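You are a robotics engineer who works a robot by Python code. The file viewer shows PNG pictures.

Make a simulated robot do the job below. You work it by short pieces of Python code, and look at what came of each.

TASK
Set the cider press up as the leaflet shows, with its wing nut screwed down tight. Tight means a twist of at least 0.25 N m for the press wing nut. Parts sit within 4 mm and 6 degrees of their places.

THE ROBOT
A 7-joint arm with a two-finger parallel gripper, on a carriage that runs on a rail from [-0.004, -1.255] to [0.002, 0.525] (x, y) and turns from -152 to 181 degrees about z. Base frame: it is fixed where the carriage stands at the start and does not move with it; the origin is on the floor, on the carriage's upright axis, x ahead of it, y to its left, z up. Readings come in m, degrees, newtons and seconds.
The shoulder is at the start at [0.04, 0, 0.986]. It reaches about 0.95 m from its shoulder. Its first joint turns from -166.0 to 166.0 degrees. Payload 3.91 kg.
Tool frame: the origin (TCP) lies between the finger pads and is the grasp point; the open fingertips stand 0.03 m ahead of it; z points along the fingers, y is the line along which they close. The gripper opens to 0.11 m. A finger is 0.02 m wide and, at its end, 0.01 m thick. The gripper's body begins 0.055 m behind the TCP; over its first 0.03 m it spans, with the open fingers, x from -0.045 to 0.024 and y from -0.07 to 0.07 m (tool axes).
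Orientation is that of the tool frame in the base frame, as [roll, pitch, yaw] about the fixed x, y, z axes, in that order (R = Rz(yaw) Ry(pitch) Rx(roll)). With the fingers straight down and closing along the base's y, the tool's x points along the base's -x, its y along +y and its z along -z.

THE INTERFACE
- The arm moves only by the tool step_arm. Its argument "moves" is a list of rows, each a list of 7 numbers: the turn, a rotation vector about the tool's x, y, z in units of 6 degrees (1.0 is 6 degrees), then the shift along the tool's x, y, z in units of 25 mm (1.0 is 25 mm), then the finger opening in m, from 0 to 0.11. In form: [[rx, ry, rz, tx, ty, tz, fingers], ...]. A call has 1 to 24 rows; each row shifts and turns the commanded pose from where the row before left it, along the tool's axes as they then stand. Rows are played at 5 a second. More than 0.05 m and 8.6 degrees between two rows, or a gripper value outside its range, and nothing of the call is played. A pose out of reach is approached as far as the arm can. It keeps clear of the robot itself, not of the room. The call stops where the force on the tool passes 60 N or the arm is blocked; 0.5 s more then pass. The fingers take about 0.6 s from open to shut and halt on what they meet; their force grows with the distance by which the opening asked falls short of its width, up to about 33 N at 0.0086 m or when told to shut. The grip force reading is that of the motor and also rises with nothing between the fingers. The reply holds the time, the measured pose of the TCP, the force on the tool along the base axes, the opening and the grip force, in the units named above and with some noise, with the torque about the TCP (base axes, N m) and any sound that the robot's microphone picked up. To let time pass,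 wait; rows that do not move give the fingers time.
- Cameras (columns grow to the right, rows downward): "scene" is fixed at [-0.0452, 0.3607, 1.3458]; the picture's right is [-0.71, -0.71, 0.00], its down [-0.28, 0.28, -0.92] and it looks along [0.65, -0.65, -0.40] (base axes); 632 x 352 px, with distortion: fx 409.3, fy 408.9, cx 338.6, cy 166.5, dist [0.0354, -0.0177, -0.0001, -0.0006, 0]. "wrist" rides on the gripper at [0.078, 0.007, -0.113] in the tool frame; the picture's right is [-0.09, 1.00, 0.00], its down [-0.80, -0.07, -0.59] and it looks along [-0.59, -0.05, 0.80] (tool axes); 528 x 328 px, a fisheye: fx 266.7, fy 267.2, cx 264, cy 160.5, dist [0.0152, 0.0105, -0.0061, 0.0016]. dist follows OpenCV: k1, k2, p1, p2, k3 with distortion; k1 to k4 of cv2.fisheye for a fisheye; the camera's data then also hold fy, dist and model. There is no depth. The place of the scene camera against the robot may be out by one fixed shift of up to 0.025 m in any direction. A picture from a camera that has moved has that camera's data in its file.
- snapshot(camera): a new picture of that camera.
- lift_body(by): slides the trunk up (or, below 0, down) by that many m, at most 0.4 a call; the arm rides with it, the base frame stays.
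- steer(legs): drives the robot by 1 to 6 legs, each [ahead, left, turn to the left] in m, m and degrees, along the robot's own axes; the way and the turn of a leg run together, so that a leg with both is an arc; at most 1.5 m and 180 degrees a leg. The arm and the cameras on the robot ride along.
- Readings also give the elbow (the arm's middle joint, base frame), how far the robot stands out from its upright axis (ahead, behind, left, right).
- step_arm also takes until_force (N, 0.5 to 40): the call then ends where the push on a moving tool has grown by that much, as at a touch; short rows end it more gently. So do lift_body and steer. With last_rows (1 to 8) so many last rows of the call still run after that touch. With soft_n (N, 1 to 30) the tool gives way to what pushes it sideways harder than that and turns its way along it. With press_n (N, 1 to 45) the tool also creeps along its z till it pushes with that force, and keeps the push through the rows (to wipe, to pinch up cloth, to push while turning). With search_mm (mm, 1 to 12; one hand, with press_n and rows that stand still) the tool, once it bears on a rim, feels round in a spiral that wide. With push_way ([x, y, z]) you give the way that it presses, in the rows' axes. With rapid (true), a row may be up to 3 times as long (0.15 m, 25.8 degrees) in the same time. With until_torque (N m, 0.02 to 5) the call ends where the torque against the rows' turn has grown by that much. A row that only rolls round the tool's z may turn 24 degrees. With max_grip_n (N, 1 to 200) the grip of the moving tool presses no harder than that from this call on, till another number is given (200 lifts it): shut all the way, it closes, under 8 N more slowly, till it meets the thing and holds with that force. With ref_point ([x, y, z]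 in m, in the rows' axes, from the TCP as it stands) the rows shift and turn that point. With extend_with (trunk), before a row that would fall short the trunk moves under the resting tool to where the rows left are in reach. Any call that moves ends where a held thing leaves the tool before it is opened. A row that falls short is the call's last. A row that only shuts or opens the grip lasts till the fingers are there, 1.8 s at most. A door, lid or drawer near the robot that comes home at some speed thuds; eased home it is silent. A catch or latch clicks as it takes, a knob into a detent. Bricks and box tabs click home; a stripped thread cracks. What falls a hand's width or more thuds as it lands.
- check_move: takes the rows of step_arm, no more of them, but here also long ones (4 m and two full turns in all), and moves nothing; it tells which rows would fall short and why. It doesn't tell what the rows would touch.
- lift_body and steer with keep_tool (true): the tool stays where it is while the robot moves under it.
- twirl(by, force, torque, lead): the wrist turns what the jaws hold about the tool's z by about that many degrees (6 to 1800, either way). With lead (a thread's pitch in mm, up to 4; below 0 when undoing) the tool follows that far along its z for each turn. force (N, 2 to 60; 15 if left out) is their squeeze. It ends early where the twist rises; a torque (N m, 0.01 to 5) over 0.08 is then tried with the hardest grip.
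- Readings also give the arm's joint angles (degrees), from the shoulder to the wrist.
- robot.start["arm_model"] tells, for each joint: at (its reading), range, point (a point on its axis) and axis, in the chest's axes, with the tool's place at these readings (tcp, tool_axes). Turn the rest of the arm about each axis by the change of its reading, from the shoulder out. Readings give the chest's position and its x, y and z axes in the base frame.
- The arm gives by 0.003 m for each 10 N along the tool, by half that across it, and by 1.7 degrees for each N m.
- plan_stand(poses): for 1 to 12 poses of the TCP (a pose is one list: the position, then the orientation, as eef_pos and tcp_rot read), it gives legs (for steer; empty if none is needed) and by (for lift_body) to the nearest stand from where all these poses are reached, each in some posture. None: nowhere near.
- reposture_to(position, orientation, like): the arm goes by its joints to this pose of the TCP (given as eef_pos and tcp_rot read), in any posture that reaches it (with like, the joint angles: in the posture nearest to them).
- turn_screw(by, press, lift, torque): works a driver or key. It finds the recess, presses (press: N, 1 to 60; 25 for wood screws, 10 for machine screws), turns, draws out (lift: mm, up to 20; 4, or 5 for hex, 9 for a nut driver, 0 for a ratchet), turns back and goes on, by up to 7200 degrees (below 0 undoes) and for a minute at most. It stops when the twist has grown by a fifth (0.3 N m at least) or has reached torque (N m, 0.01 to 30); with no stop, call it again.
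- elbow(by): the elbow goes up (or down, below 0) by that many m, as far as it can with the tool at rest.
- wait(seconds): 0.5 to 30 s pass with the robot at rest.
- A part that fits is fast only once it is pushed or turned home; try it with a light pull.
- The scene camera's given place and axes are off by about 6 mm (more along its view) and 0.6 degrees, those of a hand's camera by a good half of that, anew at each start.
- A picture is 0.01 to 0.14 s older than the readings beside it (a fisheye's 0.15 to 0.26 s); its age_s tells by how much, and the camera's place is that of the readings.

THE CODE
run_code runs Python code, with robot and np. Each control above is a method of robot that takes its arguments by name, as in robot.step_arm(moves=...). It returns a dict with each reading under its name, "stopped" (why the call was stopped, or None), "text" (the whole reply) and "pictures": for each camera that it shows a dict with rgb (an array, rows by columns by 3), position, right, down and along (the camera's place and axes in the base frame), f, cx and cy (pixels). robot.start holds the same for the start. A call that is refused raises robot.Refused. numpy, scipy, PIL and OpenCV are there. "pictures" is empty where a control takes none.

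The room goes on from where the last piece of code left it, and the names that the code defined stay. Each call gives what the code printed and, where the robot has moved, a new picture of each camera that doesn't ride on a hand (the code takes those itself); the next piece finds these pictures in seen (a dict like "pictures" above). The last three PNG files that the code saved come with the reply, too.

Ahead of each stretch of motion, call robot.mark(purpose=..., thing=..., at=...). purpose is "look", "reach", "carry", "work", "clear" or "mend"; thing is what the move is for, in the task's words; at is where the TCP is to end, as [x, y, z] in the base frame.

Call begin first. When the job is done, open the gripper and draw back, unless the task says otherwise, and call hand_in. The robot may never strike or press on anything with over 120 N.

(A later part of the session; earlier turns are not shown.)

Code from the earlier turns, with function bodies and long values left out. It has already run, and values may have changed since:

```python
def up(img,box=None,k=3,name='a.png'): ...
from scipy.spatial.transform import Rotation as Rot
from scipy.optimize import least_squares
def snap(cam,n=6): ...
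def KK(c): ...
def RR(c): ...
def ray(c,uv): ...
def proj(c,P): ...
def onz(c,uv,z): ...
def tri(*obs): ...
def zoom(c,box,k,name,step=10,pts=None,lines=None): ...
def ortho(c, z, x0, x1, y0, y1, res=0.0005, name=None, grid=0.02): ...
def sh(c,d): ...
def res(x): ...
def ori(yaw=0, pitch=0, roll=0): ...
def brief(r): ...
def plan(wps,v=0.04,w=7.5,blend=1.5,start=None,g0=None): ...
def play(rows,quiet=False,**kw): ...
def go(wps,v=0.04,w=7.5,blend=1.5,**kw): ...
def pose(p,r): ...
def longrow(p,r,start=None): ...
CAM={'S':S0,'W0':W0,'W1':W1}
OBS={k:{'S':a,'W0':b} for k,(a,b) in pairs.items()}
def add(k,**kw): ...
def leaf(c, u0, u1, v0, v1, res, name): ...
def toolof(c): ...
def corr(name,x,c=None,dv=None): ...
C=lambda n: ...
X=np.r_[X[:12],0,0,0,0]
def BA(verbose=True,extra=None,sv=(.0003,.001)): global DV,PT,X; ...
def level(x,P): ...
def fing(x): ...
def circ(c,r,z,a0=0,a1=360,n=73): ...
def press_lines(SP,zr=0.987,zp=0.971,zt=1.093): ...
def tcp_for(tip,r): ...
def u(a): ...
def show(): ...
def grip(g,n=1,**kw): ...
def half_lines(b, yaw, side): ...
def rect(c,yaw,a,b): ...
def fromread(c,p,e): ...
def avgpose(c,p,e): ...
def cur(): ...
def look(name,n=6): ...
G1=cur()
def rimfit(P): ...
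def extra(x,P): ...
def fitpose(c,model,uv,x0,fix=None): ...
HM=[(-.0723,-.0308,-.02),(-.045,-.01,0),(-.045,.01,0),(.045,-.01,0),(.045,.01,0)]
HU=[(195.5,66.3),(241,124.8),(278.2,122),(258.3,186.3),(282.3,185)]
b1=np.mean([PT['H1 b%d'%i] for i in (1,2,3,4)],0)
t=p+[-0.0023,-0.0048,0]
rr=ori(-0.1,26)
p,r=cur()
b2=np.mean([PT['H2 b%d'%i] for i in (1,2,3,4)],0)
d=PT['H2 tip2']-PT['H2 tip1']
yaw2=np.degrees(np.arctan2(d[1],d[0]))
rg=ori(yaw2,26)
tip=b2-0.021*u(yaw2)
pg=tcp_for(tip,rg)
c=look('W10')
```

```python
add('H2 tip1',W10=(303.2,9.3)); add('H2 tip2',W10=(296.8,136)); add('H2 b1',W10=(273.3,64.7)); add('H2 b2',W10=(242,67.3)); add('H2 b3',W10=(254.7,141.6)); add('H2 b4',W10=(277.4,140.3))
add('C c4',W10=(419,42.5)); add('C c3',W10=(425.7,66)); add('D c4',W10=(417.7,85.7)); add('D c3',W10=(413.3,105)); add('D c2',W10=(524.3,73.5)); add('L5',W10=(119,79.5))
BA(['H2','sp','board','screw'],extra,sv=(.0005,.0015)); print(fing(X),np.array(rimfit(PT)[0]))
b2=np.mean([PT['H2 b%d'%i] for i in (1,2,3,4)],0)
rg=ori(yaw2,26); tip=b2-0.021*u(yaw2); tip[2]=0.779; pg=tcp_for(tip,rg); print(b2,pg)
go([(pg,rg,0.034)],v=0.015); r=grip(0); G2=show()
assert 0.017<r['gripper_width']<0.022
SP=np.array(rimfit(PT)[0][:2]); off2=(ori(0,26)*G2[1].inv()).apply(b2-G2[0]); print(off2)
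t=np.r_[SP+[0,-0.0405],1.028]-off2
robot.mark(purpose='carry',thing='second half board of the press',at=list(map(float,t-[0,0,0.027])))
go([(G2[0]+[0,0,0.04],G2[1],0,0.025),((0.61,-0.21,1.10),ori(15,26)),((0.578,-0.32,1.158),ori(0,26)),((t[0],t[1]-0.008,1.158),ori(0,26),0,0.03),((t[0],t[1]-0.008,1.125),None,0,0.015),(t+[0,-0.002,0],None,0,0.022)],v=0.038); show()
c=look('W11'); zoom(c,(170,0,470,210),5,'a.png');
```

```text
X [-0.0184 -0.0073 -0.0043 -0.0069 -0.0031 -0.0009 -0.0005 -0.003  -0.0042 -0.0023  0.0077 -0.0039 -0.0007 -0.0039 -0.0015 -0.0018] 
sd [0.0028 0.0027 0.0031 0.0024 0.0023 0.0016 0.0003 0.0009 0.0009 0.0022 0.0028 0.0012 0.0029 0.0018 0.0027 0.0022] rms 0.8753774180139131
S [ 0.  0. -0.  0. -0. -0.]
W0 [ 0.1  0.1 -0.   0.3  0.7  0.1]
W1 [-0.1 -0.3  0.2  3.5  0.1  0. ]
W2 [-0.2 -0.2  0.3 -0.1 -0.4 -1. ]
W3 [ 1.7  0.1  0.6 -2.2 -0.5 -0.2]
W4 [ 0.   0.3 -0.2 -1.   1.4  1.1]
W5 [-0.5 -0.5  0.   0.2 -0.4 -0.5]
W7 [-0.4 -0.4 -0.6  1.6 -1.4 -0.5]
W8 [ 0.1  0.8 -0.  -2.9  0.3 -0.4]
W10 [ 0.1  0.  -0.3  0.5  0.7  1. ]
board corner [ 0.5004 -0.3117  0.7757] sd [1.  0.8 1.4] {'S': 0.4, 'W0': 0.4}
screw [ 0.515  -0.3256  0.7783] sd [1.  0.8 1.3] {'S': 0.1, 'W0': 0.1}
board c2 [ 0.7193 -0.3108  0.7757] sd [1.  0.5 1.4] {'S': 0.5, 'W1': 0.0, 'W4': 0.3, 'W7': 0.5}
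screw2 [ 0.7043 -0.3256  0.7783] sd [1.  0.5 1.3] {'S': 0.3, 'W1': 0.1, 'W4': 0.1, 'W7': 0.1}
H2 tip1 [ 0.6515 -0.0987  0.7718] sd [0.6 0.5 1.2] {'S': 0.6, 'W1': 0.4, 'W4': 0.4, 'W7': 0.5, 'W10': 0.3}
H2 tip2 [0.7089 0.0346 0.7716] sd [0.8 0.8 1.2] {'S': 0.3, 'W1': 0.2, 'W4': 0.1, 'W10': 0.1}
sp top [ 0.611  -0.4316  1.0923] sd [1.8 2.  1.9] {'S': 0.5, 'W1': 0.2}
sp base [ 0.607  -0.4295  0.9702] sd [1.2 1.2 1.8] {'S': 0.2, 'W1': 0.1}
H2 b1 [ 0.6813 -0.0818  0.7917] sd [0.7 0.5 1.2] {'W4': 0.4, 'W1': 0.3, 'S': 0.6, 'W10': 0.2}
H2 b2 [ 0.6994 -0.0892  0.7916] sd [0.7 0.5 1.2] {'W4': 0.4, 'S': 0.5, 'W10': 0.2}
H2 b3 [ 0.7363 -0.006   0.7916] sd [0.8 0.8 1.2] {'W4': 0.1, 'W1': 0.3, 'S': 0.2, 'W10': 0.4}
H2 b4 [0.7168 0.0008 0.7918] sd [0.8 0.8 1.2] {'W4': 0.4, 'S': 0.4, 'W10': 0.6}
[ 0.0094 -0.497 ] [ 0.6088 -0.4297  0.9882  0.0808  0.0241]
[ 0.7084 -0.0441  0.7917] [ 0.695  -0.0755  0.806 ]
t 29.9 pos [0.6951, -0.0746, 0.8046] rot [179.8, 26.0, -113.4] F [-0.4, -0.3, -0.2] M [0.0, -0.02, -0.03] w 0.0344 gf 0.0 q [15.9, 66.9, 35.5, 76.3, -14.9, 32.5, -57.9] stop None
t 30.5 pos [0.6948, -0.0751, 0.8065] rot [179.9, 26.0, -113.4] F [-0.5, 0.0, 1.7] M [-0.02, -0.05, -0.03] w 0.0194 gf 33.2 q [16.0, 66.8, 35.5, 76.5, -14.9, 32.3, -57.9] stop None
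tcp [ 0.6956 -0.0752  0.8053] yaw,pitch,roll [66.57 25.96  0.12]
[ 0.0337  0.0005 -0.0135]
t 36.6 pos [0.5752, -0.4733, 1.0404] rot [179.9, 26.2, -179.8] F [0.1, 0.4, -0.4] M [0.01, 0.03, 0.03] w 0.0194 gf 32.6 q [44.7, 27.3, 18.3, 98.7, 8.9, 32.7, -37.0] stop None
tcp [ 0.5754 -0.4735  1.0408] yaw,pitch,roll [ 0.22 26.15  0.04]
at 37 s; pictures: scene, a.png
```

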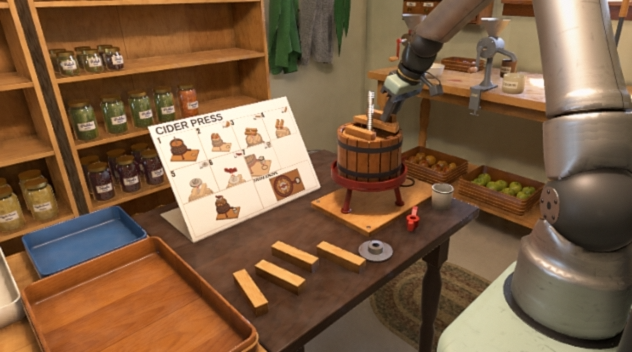

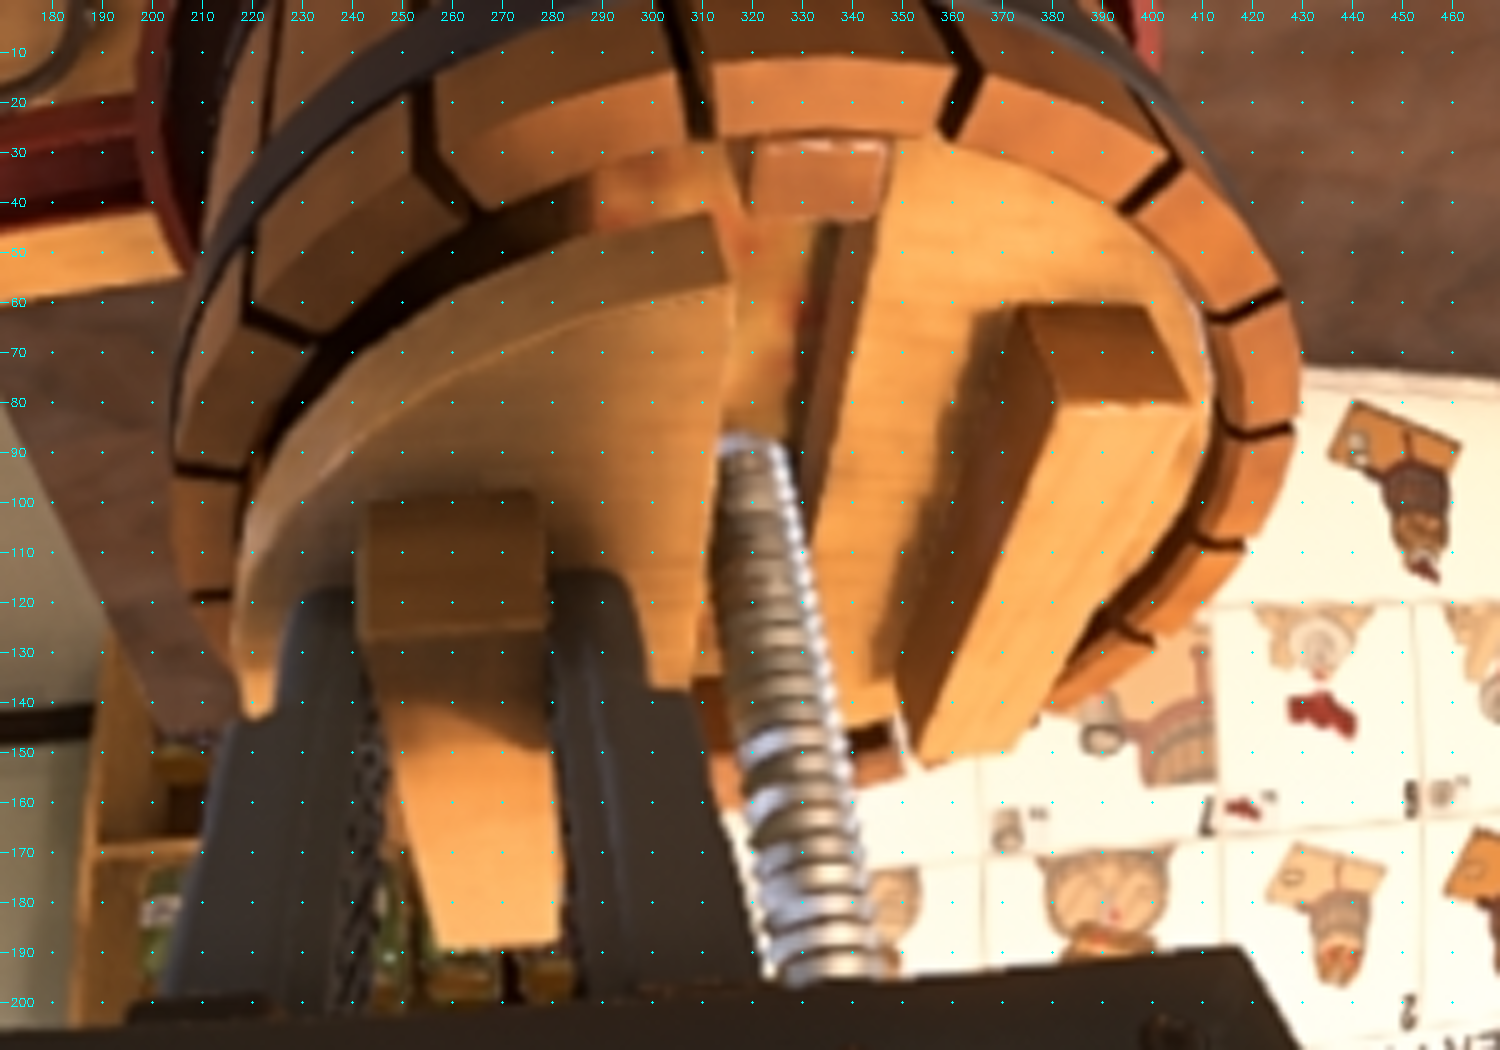

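```python
for a,p in {170:(361,20),190:(308.7,20),210:(259,38.3),230:(225.7,65.3),250:(211,93.7),150:(399.6,37.3),130:(419.5,61),110:(423,86),90:(414.5,108.5),70:(397.5,127)}.items(): add('gap%d'%a,W11=p)
add('rib1',W11=(319.5,43.7)); add('rib2',W11=(343.5,43.2)); add('L5',W11=(440.7,79.5))
BA(['rib'],extra,sv=(.0005,.0015)); print(fing(X),np.array(rimfit(PT)[0])); SP=np.array(rimfit(PT)[0][:2])
BT=[(-.045,-.01,0),(-.045,.01,0),(.045,-.01,0),(.045,.01,0)]
x11=fitpose(C('W11'),[(-.0723,.0305,-.02)]+BT,[(316.3,56.3),(241.3,127.8),(279,125),(257,189.4),(281.7,188)],[.609,-.47,1.028,0])
p,r=cur(); print('by kinematics',p+(r*G2[1].inv()).apply(b2-G2[0]))
h1=fitpose(C('W11'),BT,[(381.5,80.5),(407.7,80),(354,153.7),(372,150)],[.609,-.39,1.0,0]); print(h1[:2]-SP,x11[:2]-SP)
```

```text
X [-0.0189 -0.0069 -0.0037 -0.0069 -0.0033 -0.0009 -0.0005 -0.003  -0.004  -0.0038  0.008  -0.0037 -0.0007 -0.005  -0.0012 -0.0014] 
sd [0.0028 0.0027 0.0031 0.0024 0.0023 0.0016 0.0003 0.0009 0.0009 0.0021 0.0027 0.0011 0.0029 0.0017 0.0027 0.0021] rms 0.9248574828694107
S [ 0.  0.  0.  0.  0. -0.]
W0 [ 0.1  0.1 -0.1  0.8  0.6 -0.1]
W1 [-0.  -0.2  0.3  4.1 -0.   0. ]
W2 [-0.3 -0.2  0.4 -0.2 -0.2 -1. ]
W3 [ 1.6  0.2  0.8 -2.1 -0.4  0.1]
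W4 [ 0.1  0.4 -0.2 -0.8  1.5  1.2]
W5 [-0.4 -0.4  0.   0.2 -0.3 -0.5]
W7 [-0.5 -0.5 -0.8  1.6 -1.4  0.1]
W8 [-0.1  0.7 -0.2 -2.7 -0.2  0.4]
W10 [ 0.1  0.  -0.2  0.4  0.6  0.7]
W11 [ 0.  -0.1 -0.1 -1.1  0.4 -1.3]
rib1 [ 0.5461 -0.4374  0.9867] sd [0.7 0.4 1.1] {'W8': 0.4, 'W7': 0.5, 'W11': 0.1}
rib2 [ 0.5459 -0.4233  0.9868] sd [0.7 0.4 1.1] {'W8': 0.6, 'W7': 0.4, 'W11': 0.2}
[ 0.059  -0.6216] [ 0.6095 -0.4305  0.9873  0.0811 -0.1151]
fit [ 0.6088 -0.4733  1.0294  0.6067] res px [ 0.4  0.3 -0.7  0.   0.  -0.1  0.3 -0.1 -0.  -0.3]
by kinematics [ 0.6091 -0.4728  1.0273]
fit [ 0.6072 -0.3892  1.0014  1.356 ] res px [-1.2  0.2  1.3  0.6 -1.5 -1.7  1.5  0.5]
[-0.0024  0.0413] [-0.0008 -0.0429]
at 37 s; pictures: none, as the robot has not moved
```

```python
p,r=cur(); t=p+[0.0006,0.0022,0]; rr=ori(-0.1,26)
r=go([(t+[0,0,-0.004],rr),(t+[0,0,-0.029],rr)],v=0.004,blend=0.7,until_force=4); show()
c=look('W12'); zoom(c,(170,0,470,210),5,'a.png'); ortho(c,1.0,0.51,0.71,-0.53,-0.33,0.0002,'b.png');
```

```text
t 39.2 pos [0.5751, -0.4709, 1.0132] rot [180.0, 26.2, 179.8] F [1.6, 0.3, 0.2] M [-0.03, 0.04, 0.0] w 0.0194 gf 32.7 q [44.1, 29.2, 17.9, 100.4, 8.7, 28.9, -37.0] stop stopped in row 9: the force on the tool changed by as much as was asked; the commanded pose now lies on the row's line, as far along as the tool got
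tcp [ 0.5755 -0.471   1.0128] yaw,pitch,roll [-0.2  26.17  0.03]
at 39 s; pictures: scene, a.png, b.png
```

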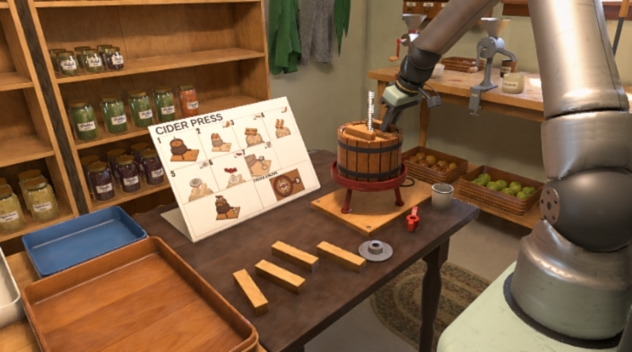

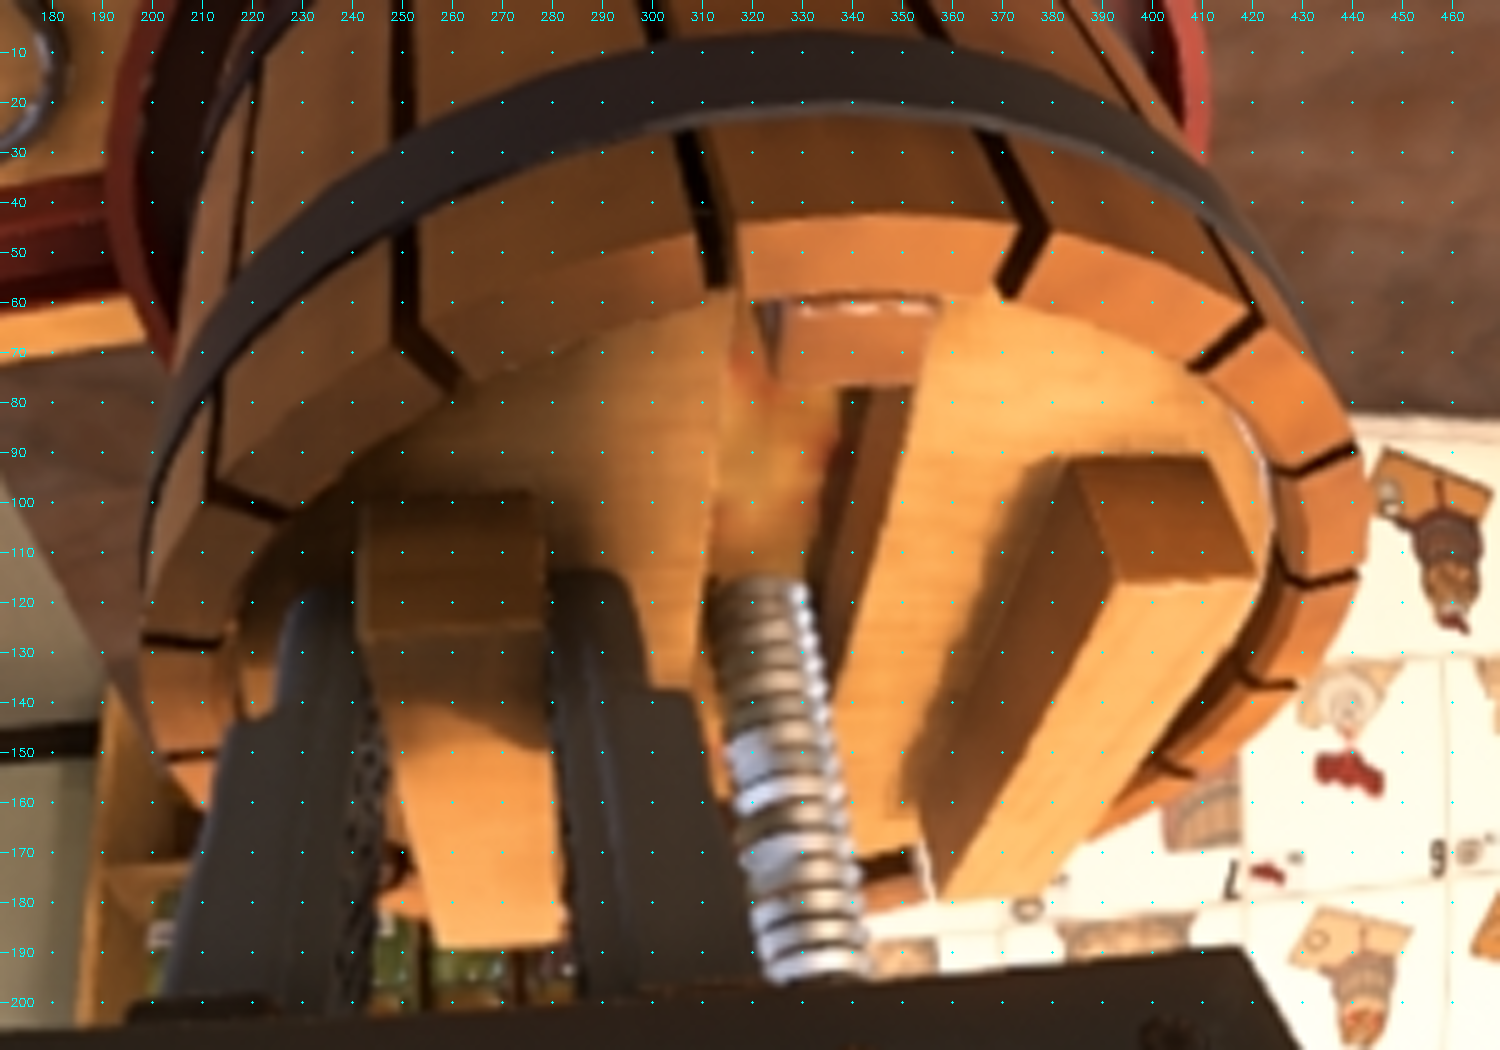

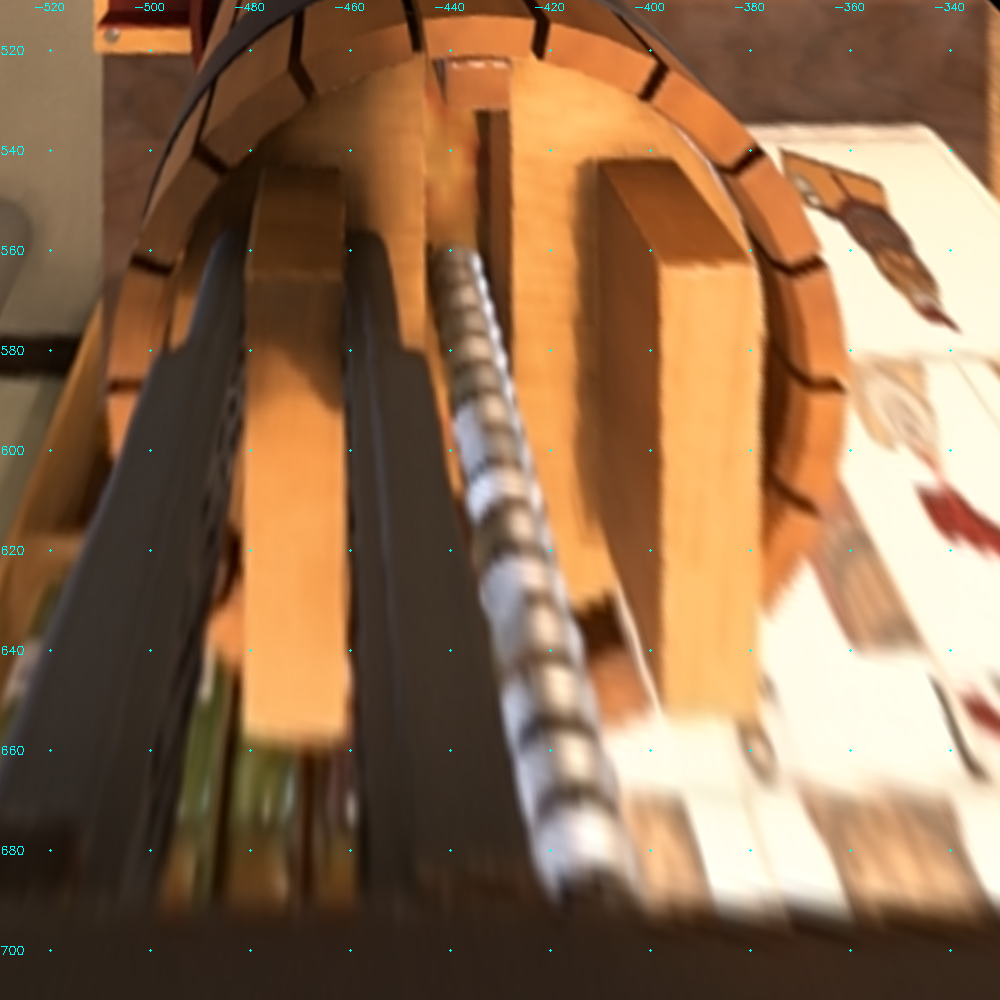

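```python
zb=PT['B c3'][2]; print('block top',zb)
A34=onz(C('S'),[(316.2,245.7),(323,240.5)],zb)
def blk(c): 
    c=np.array(c); d=(c[2]+c[3]-c[0]-c[1])/2; return c.mean(0),float(np.degrees(np.arctan2(d[1],d[0]))),np.linalg.norm(d)
BL={'A':blk([PT['blockA top c1'],PT['blockA top c2'],*A34])}
for k in 'BCD': BL[k]=blk([PT[k+' c%d'%i] for i in (1,2,3,4)])
print(BL)
def bgrasp(c,yaw):
    rg=ori(yaw,22); tip=c-0.026*u(yaw); tip[2]=0.7695; return tcp_for(tip,rg),rg
L=lambda p:[round(float(x),4) for x in p]
p,r=cur()
robot.mark(purpose='clear',thing='second half board of the press',at=L(p+r.apply([0,0,-0.042])))
grip(0.028)
pg,rg=bgrasp(*BL['A'][:2])
robot.mark(purpose='reach',thing='first lower block',at=L(pg))
go([(p+r.apply([0,0,-0.045]),r,0.028,0.018),((0.485,-0.33,1.045),ori(4,24),0.035),(pg+[0,0,0.045],rg,0.05)],v=0.035); show()
c=look('W13'); zoom(c,(150,0,390,170),6,'a.png',lines=[rect(*BL['A'][:2],.06,.013)]); zoom(c,(0,0,528,220),3,'b.png',step=20,lines=[rect(*BL[k][:2],.06,.013) for k in 'BCD']);
```

```text
block top 0.7841473379364265
{'A': (array([ 0.4823, -0.1926,  0.7842]), 8.289488958098927, np.float64(0.12036650126812212)), 'B': (array([ 0.5584, -0.1201,  0.7842]), 10.991242910937524, np.float64(0.12017626168103854)), 'C': (array([ 0.5237, -0.0521,  0.7842]), 11.152531865890518, np.float64(0.12066368724352737)), 'D': (array([0.53  , 0.0184, 0.7841]), -11.118612819785179, np.float64(0.12025591259563997))}
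t 39.7 pos [0.5751, -0.4709, 1.0132] rot [180.0, 26.2, 179.8] F [-0.3, 0.7, -0.5] M [0.01, -0.01, -0.01] w 0.0282 gf 0.1 q [44.1, 29.2, 17.9, 100.4, 8.7, 28.9, -36.9] stop None
t 43.4 pos [0.4462, -0.1994, 0.8429] rot [-180.0, 22.1, -171.7] F [0.8, -0.4, 0.3] M [0.01, -0.01, 0.0] w 0.0487 gf 0.1 q [10.4, 31.7, 11.0, 138.7, 8.7, -11.8, -19.6] stop None
tcp [ 0.4462 -0.1994  0.843 ] yaw,pitch,roll [ 8.28 22.06 -0.01]
at 43 s; pictures: scene, a.png, b.png
```

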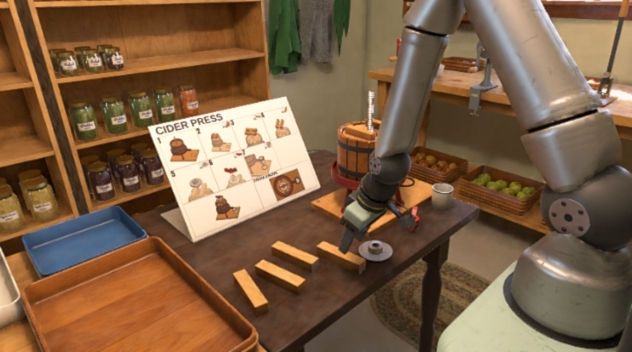

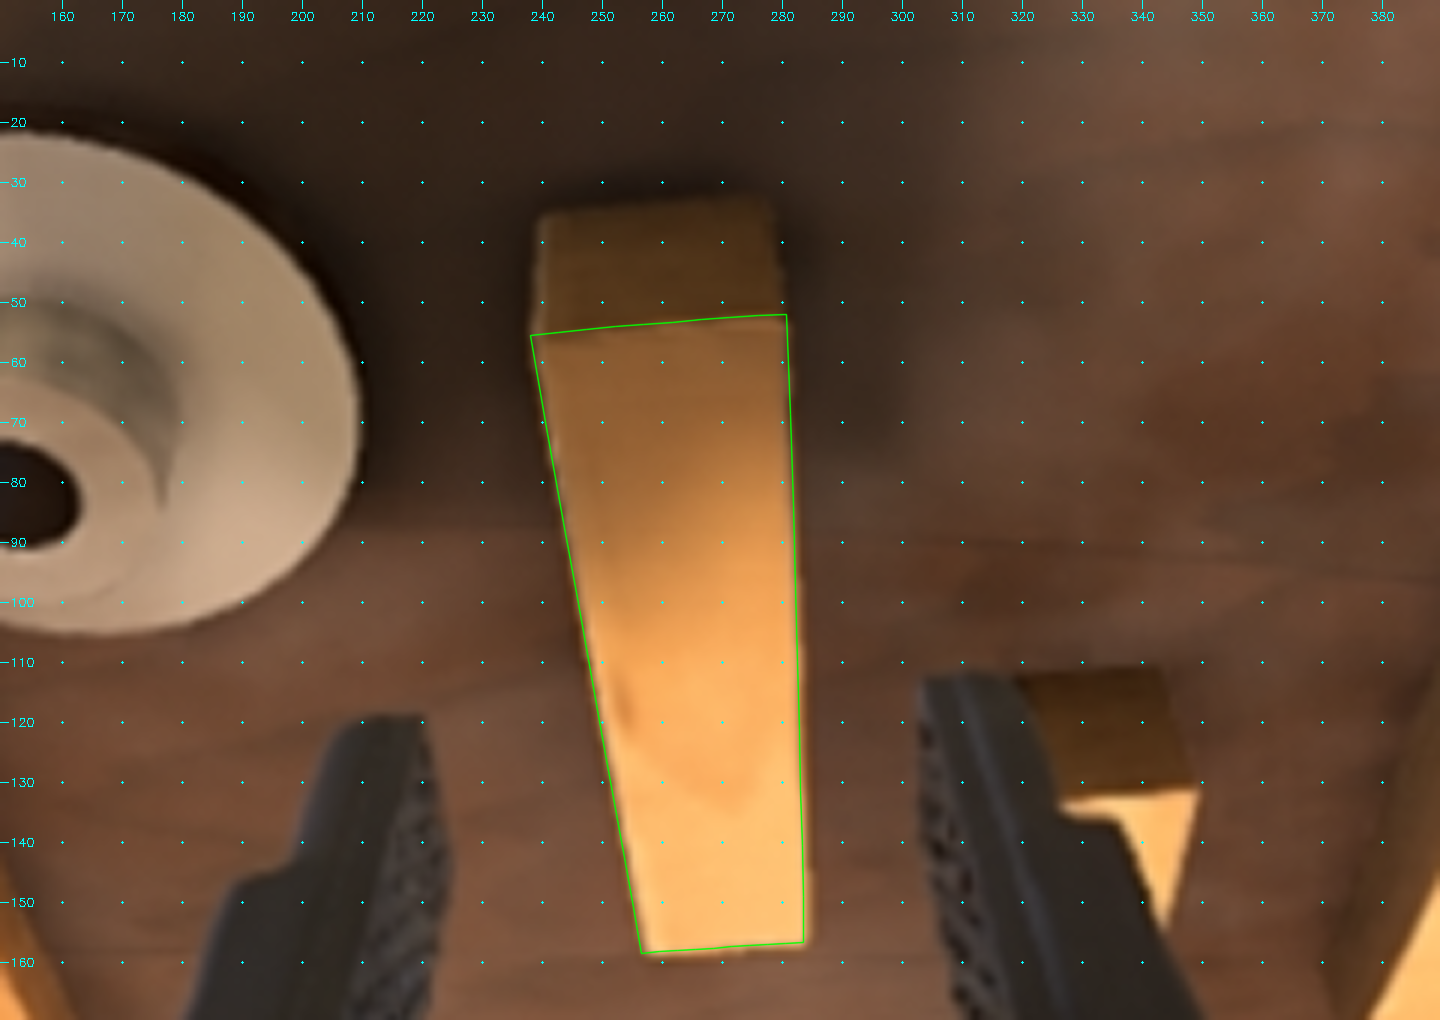

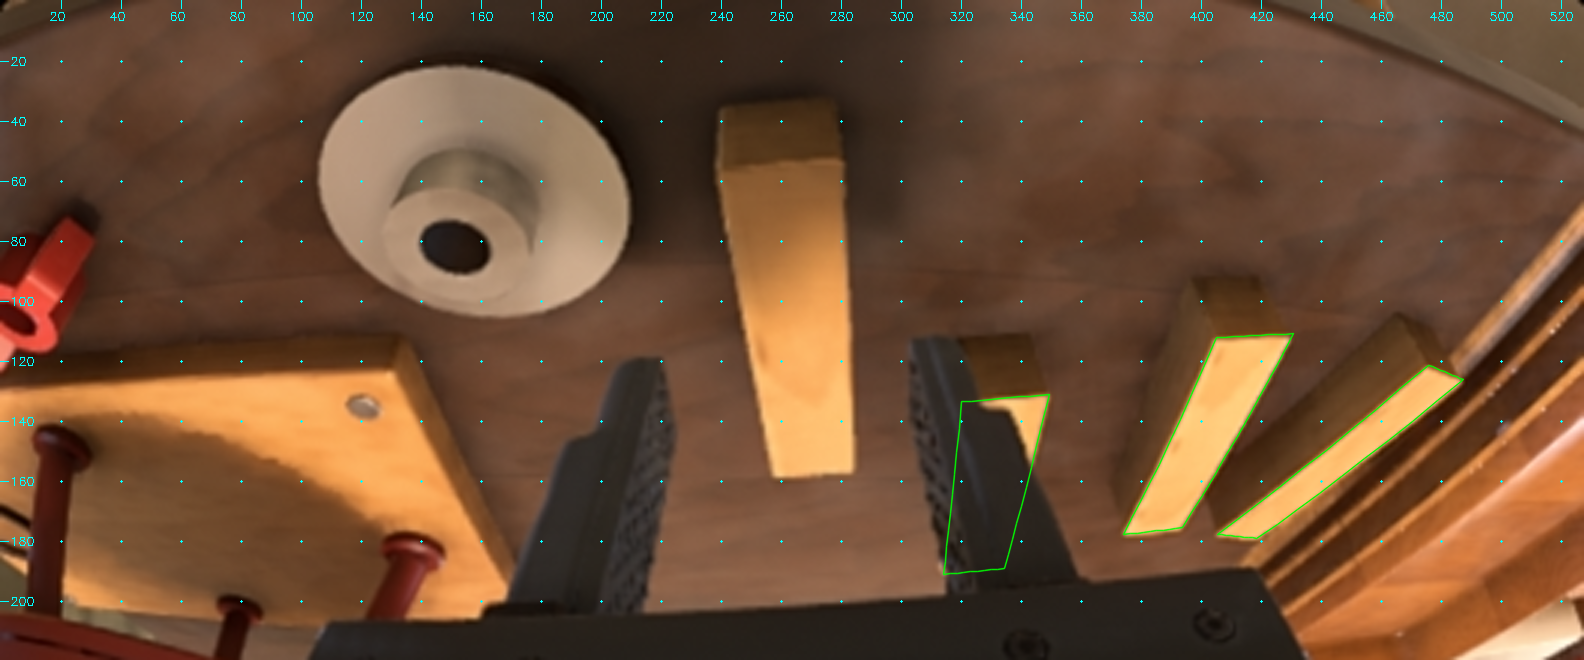

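```python
SP=np.array([0.6093,-0.4302])
def pick_block(k):
    c,yaw=BL[k][:2]; pg,rg=bgrasp(c,yaw)
    go([(pg,rg,0.04)],v=0.016,quiet=True); r=grip(0); G=show(); assert 0.023<r['gripper_width']<0.028
    off=G[1].inv().apply(c-G[0]); print('in hand',off); off[1]=0; return off
def place_pose(off,cxy,ztop,yaw):
    rr=ori(yaw,22); return np.r_[cxy,ztop]-rr.apply(off),rr
BL['A']=(BL['A'][0]+[0.0002,0.0003,0],8.6,0.12)
off=pick_block('A'); tgt=SP+[0.026,0]; t,rr=place_pose(off,tgt,1.0225,-90)
robot.mark(purpose='carry',thing='first lower block',at=L(t))
p,r=cur()
go([(p+[0,0,0.045],r,0,0.025),((0.55,-0.215,1.05),ori(-45,22)),((t[0]+0.002,-0.31,1.058),rr),(t+[0,0,0.009],rr,0,0.025)],v=0.038); p,r=show()
c=look('W14'); bc=p+r.apply(off); print(bc,tgt)
zoom(c,(130,0,430,210),5,'a.png',lines=[rect(bc,-90,.06,.013),circ(SP,.076,.9875),circ(SP,.086,.9875)]); ortho(c,bc[2],0.53,0.71,-0.53,-0.33,0.0002,'b.png');
```

```text
t 45.2 pos [0.4454, -0.1967, 0.7993] rot [179.8, 22.0, -171.5] F [-0.1, 0.9, 0.0] M [0.03, 0.02, 0.02] w 0.0249 gf 33.2 q [10.4, 39.9, 10.9, 137.3, 7.5, -18.3, -19.7] stop None
tcp [ 0.4456 -0.1975  0.799 ] yaw,pitch,roll [ 8.53 21.98  0.19]
in hand [-0.029  -0.0005  0.0276]
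t 49.7 pos [0.6351, -0.3912, 1.0457] rot [-179.8, 21.9, 90.1] F [-0.2, -0.8, -0.7] M [0.01, 0.03, 0.01] w 0.0249 gf 32.9 q [-23.5, 52.5, -61.6, 77.1, 26.9, 63.8, 57.8] stop None
tcp [ 0.6359 -0.3918  1.0453] yaw,pitch,roll [-89.85  21.83  -0.15]
[ 0.6359 -0.429   1.0304] [ 0.6353 -0.4302]
at 50 s; pictures: scene, a.png, b.png
```

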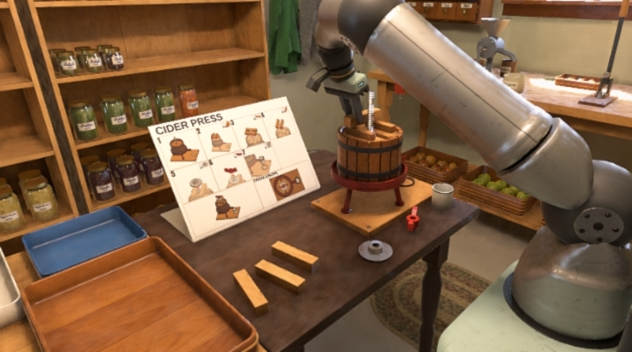

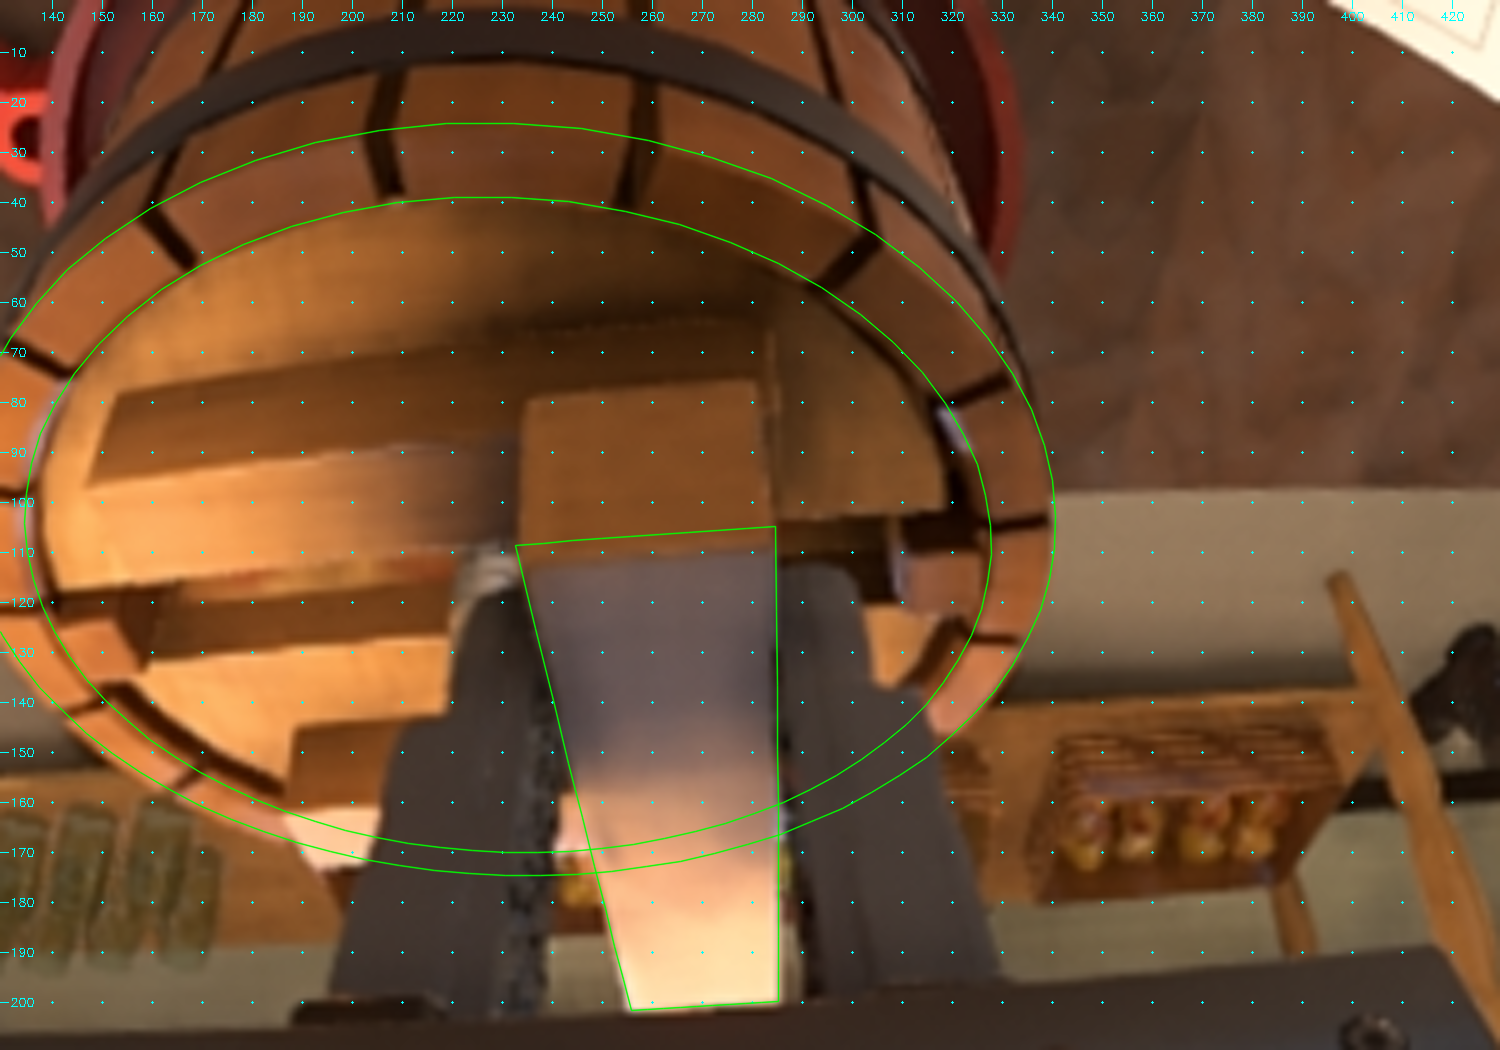

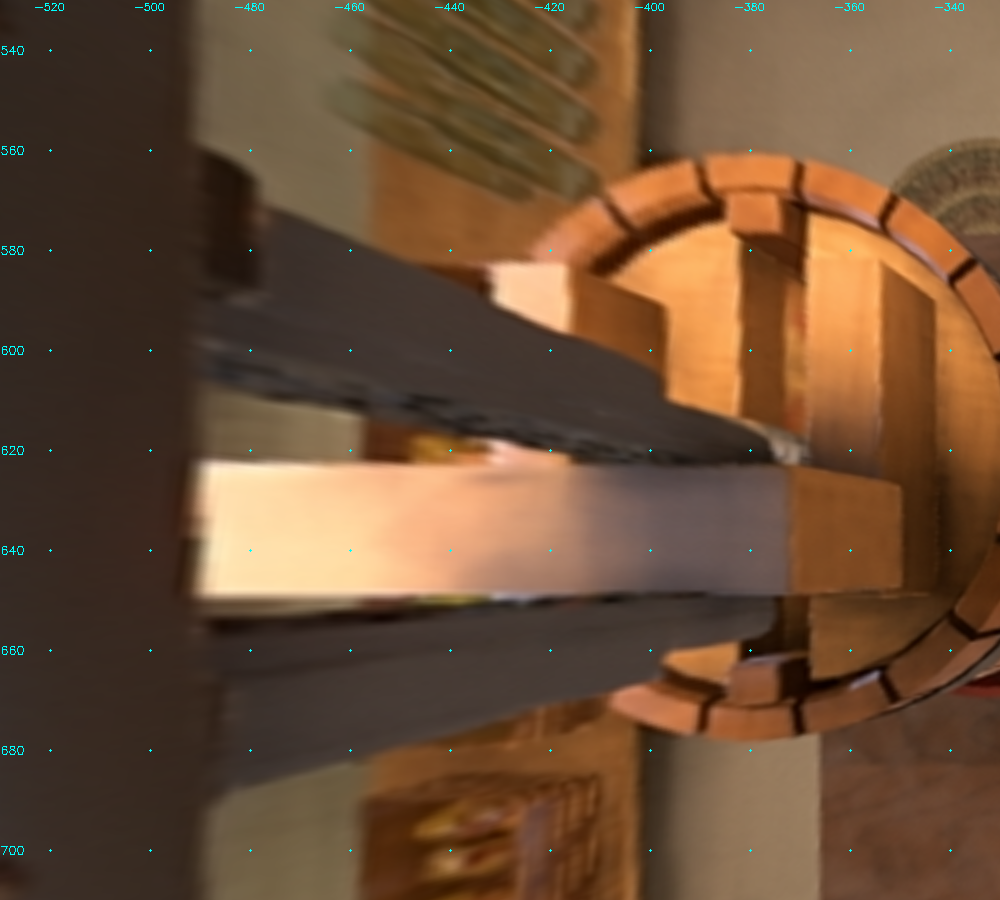

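```python
for hb in (0.022,0.023,0.024):
    BM=[(-.06,-.013,0),(-.06,.013,0),(-.06,-.013,-hb),(-.06,.013,-hb)]
    fitpose(C('W13'),BM+[(.06,-.013,0),(.06,.013,0)],[(238.2,56.3),(280.7,52.5),(239.3,35.2),(278.3,32),(257,159),(284.5,157.2)],np.r_[BL['A'][0],8])
    fitpose(C('W14'),BM,[(233.2,113.6),(284.5,109.7),(235,79.5),(280.8,75.3)],np.r_[bc,-90],{3:(-90,.1)})
def rimview(c,d):
    return fitpose(c,[0.0811*u(a) for a in d],list(d.values()),np.r_[SP,.9875,0])
rimview(C('W14'),{90:(206.7,33),110:(163.3,47.5),130:(138,71.3),70:(256.5,34.5),50:(298,51.5),30:(324.5,78),10:(332.7,104.6),350:(327.5,127.3),210:(147,141.3),230:(167,156.3)})
```

```text
fit [ 0.481  -0.1923  0.7858  8.5436] res px [-0.3 -0.9  0.4 -0.8 -0.2  1.   0.1  0.8  0.2  0.1 -0.1  0. ]
fit [  0.6362  -0.4269   1.0343 -89.9651] res px [-1.3 -1.9  1.1 -2.  -1.2  2.   1.3  2.4  0.1]
fit [ 0.4816 -0.1923  0.7854  8.5506] res px [-0.2 -0.5  0.4 -0.4 -0.1  0.6 -0.   0.4  0.2  0.1 -0.2  0. ]
fit [  0.6361  -0.4278   1.0338 -89.967 ] res px [-1.  -1.5  0.9 -1.5 -0.9  1.4  1.   1.9  0.1]
fit [ 0.4821 -0.1922  0.7851  8.5577] res px [-0.1 -0.2  0.3 -0.   0.   0.2 -0.2  0.   0.2  0.1 -0.2 -0. ]
fit [  0.636   -0.4289   1.0331 -89.969 ] res px [-0.8 -1.   0.7 -1.  -0.6  0.9  0.7  1.4  0.1]
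fit [ 0.6036 -0.4278  0.9869 -4.6976] res px [ 1.4 -4.1  0.  -7.3 -4.3 -8.6  1.1 -0.3 -0.2  2.4 -3.6  2.5 -5.5  2.4 -6.9  2.5  8.   9.9 11.6  6.3]
at 50 s; pictures: none, as the robot has not moved
```

```python
for hb in (0.025,0.026):
    BM=[(-.06,-.013,0),(-.06,.013,0),(-.06,-.013,-hb),(-.06,.013,-hb)]
    fitpose(C('W13'),BM+[(.06,-.013,0),(.06,.013,0)],[(238.2,56.3),(280.7,52.5),(239.3,35.2),(278.3,32),(257,159),(284.5,157.2)],np.r_[BL['A'][0],8])
    fitpose(C('W14'),BM,[(233.2,113.6),(284.5,109.7),(235,79.5),(280.8,75.3)],np.r_[bc,-90],{3:(-90,.1)})
rimview(C('W14'),{90:(206.7,33),110:(163.3,47.5),130:(138,71.3),70:(256.5,34.5),50:(298,51.5),30:(324.5,78),10:(332.7,104.6),350:(327.5,127.3),190:(147,141.3),210:(167,156.3)})
CAM['S14']=snap('scene',8); zoom(C('S14'),(325,80,415,160),12,'a.png',lines=[rect(bc,-90,.06,.013)]); zoom(C('S14'),(325,80,415,160),12,'b.png'); zoom(C('W14'),(215,60,315,130),12,'c.png');
```

```text
fit [ 0.4826 -0.1921  0.7847  8.5648] res px [-0.   0.2  0.2  0.3  0.2 -0.2 -0.4 -0.3  0.2  0.  -0.3 -0.1]
fit [  0.6359  -0.43     1.0324 -89.9711] res px [-0.5 -0.6  0.4 -0.5 -0.3  0.4  0.4  0.9  0.1]
fit [ 0.4832 -0.1921  0.7843  8.5719] res px [ 0.1  0.5  0.2  0.7  0.3 -0.6 -0.5 -0.7  0.3 -0.  -0.3 -0.1]
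fit [  0.6359  -0.4312   1.0316 -89.9732] res px [-0.2 -0.2  0.2 -0.1 -0.  -0.1  0.1  0.5  0.1]
fit [ 0.6087 -0.431   0.987   0.0445] res px [-0.2  0.6  0.8  0.1 -0.3 -0.1 -0.6  0.8  0.2  0.7 -0.2 -0.6  0.6 -0.9  1.3 -0.3 -0.9 -0.5 -0.7 -0.5]
at 50 s; pictures: a.png, b.png, c.png
```

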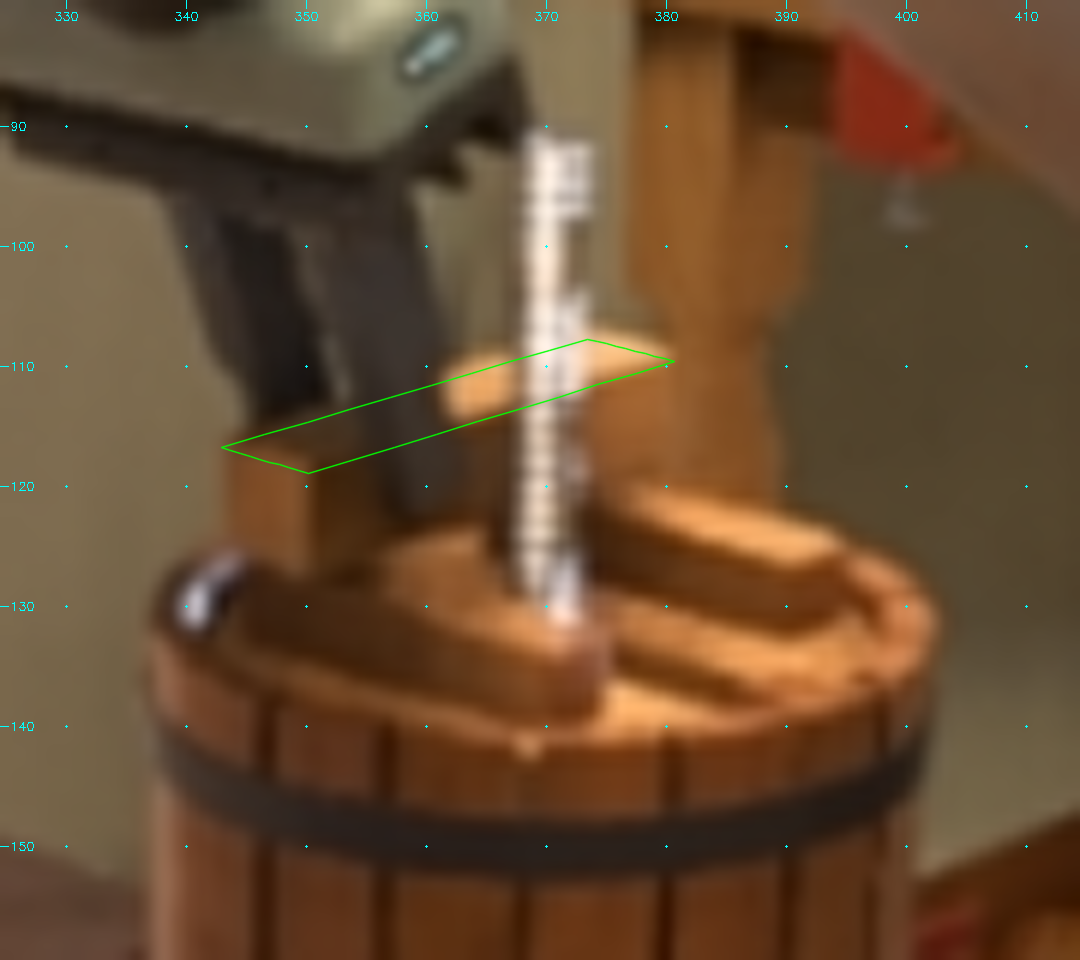

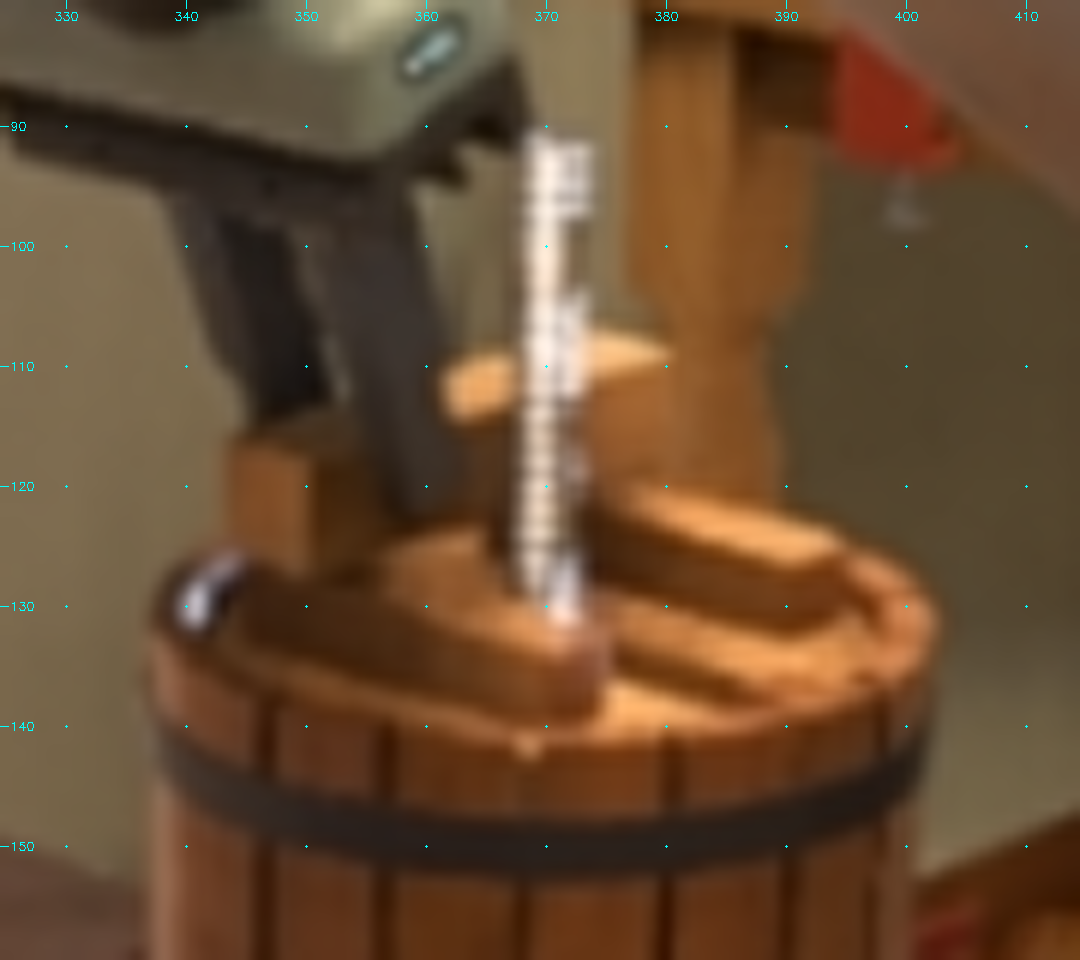

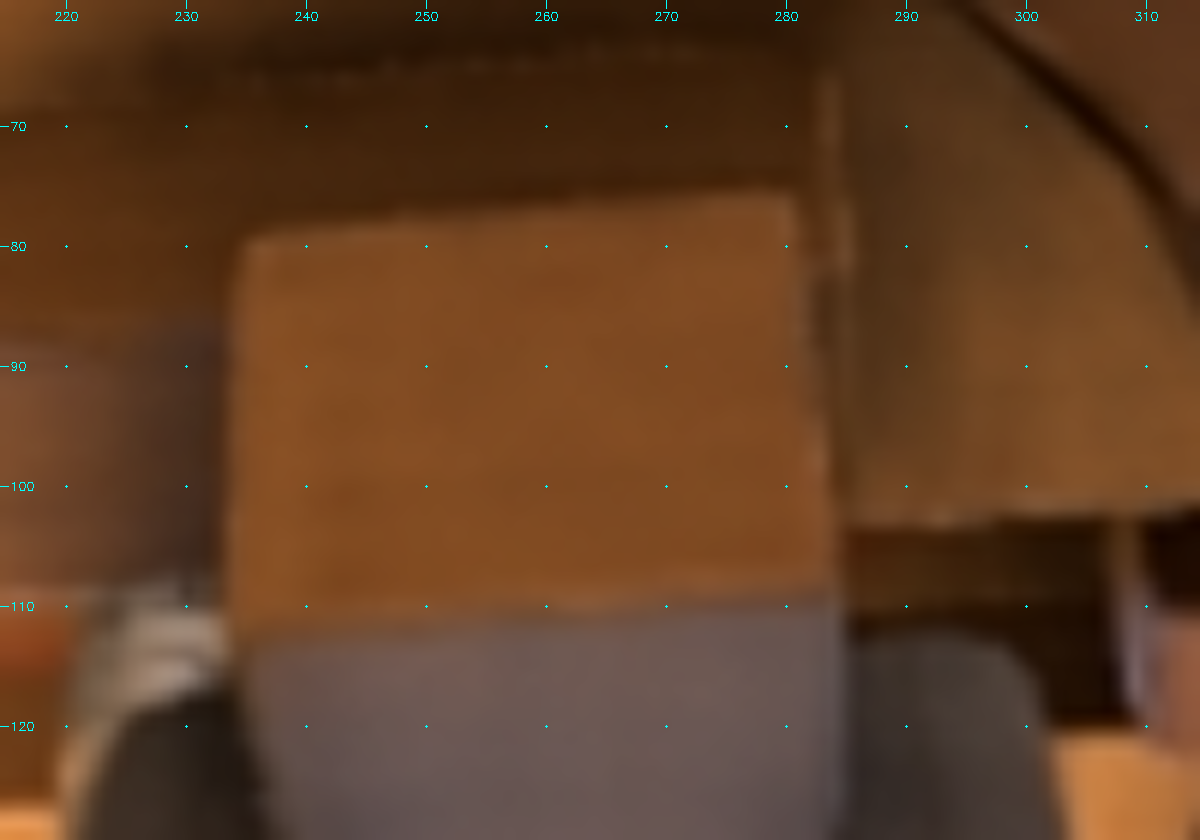

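```python
def set_down(d,depth,rr=None,f=4):
    p,r=cur(); rr=rr or r; t=p+np.r_[d,0]
    r=go([(t+[0,0,-0.002],rr),(t+[0,0,-depth],rr)],v=0.003,blend=0.7,until_force=f); show(); return r
r=set_down([-0.001,-0.0002],0.009)
c=look('W15'); p,rr=cur(); zoom(c,(130,0,430,210),4,'a.png',lines=[rect(np.r_[tgt,1.026],-90,.06,.013),circ(SP,.076,.9875),circ(SP,.086,.9875)])
assert r['stopped'] or r['contact_force'][2]>1.5
def let_go(thing):
    p,r=cur(); robot.mark(purpose='clear',thing=thing,at=L(p+r.apply([0,0,-0.04]))); grip(0.034); return (p+r.apply([0,0,-0.04]),r,0.034,0.02)
wp=let_go('first lower block')
pg,rg=bgrasp(*BL['B'][:2]); robot.mark(purpose='reach',thing='second lower block',at=L(pg))
go([wp,((0.57,-0.22,1.03),ori(-40,22),0.04),(pg+[0,0,0.045],rg,0.05)],v=0.035); show()
c=look('W16'); zoom(c,(150,0,390,170),5,'b.png',lines=[rect(*BL['B'][:2],.06,.013)]);
```

```text
t 51.0 pos [0.6347, -0.3927, 1.042] rot [180.0, 22.1, 90.1] F [0.0, 0.4, 0.5] M [-0.04, -0.04, 0.01] w 0.0249 gf 33.2 q [-23.6, 52.7, -61.4, 77.4, 26.9, 63.2, 57.9] stop stopped in row 4: the force on the tool changed by as much as was asked; the commanded pose now lies on the row's line, as far along as the tool got
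tcp [ 0.6354 -0.392   1.0413] yaw,pitch,roll [-89.83  22.05  -0.05]
t 51.5 pos [0.6339, -0.3921, 1.041] rot [180.0, 22.1, 90.1] F [0.4, 0.7, 0.4] M [-0.05, -0.01, 0.0] w 0.0342 gf 0.0 q [-23.6, 52.6, -61.5, 77.6, 26.9, 63.1, 57.8] stop None
t 55.4 pos [0.5207, -0.1248, 0.8421] rot [180.0, 22.1, -169.0] F [0.3, 0.9, 0.3] M [0.01, -0.02, 0.01] w 0.0501 gf 0.0 q [-6.9, 36.3, 2.9, 124.1, 17.6, -2.6, -20.2] stop None
tcp [ 0.5216 -0.1256  0.8419] yaw,pitch,roll [10.99 22.04  0.01]
at 55 s; pictures: scene, a.png, b.png
```

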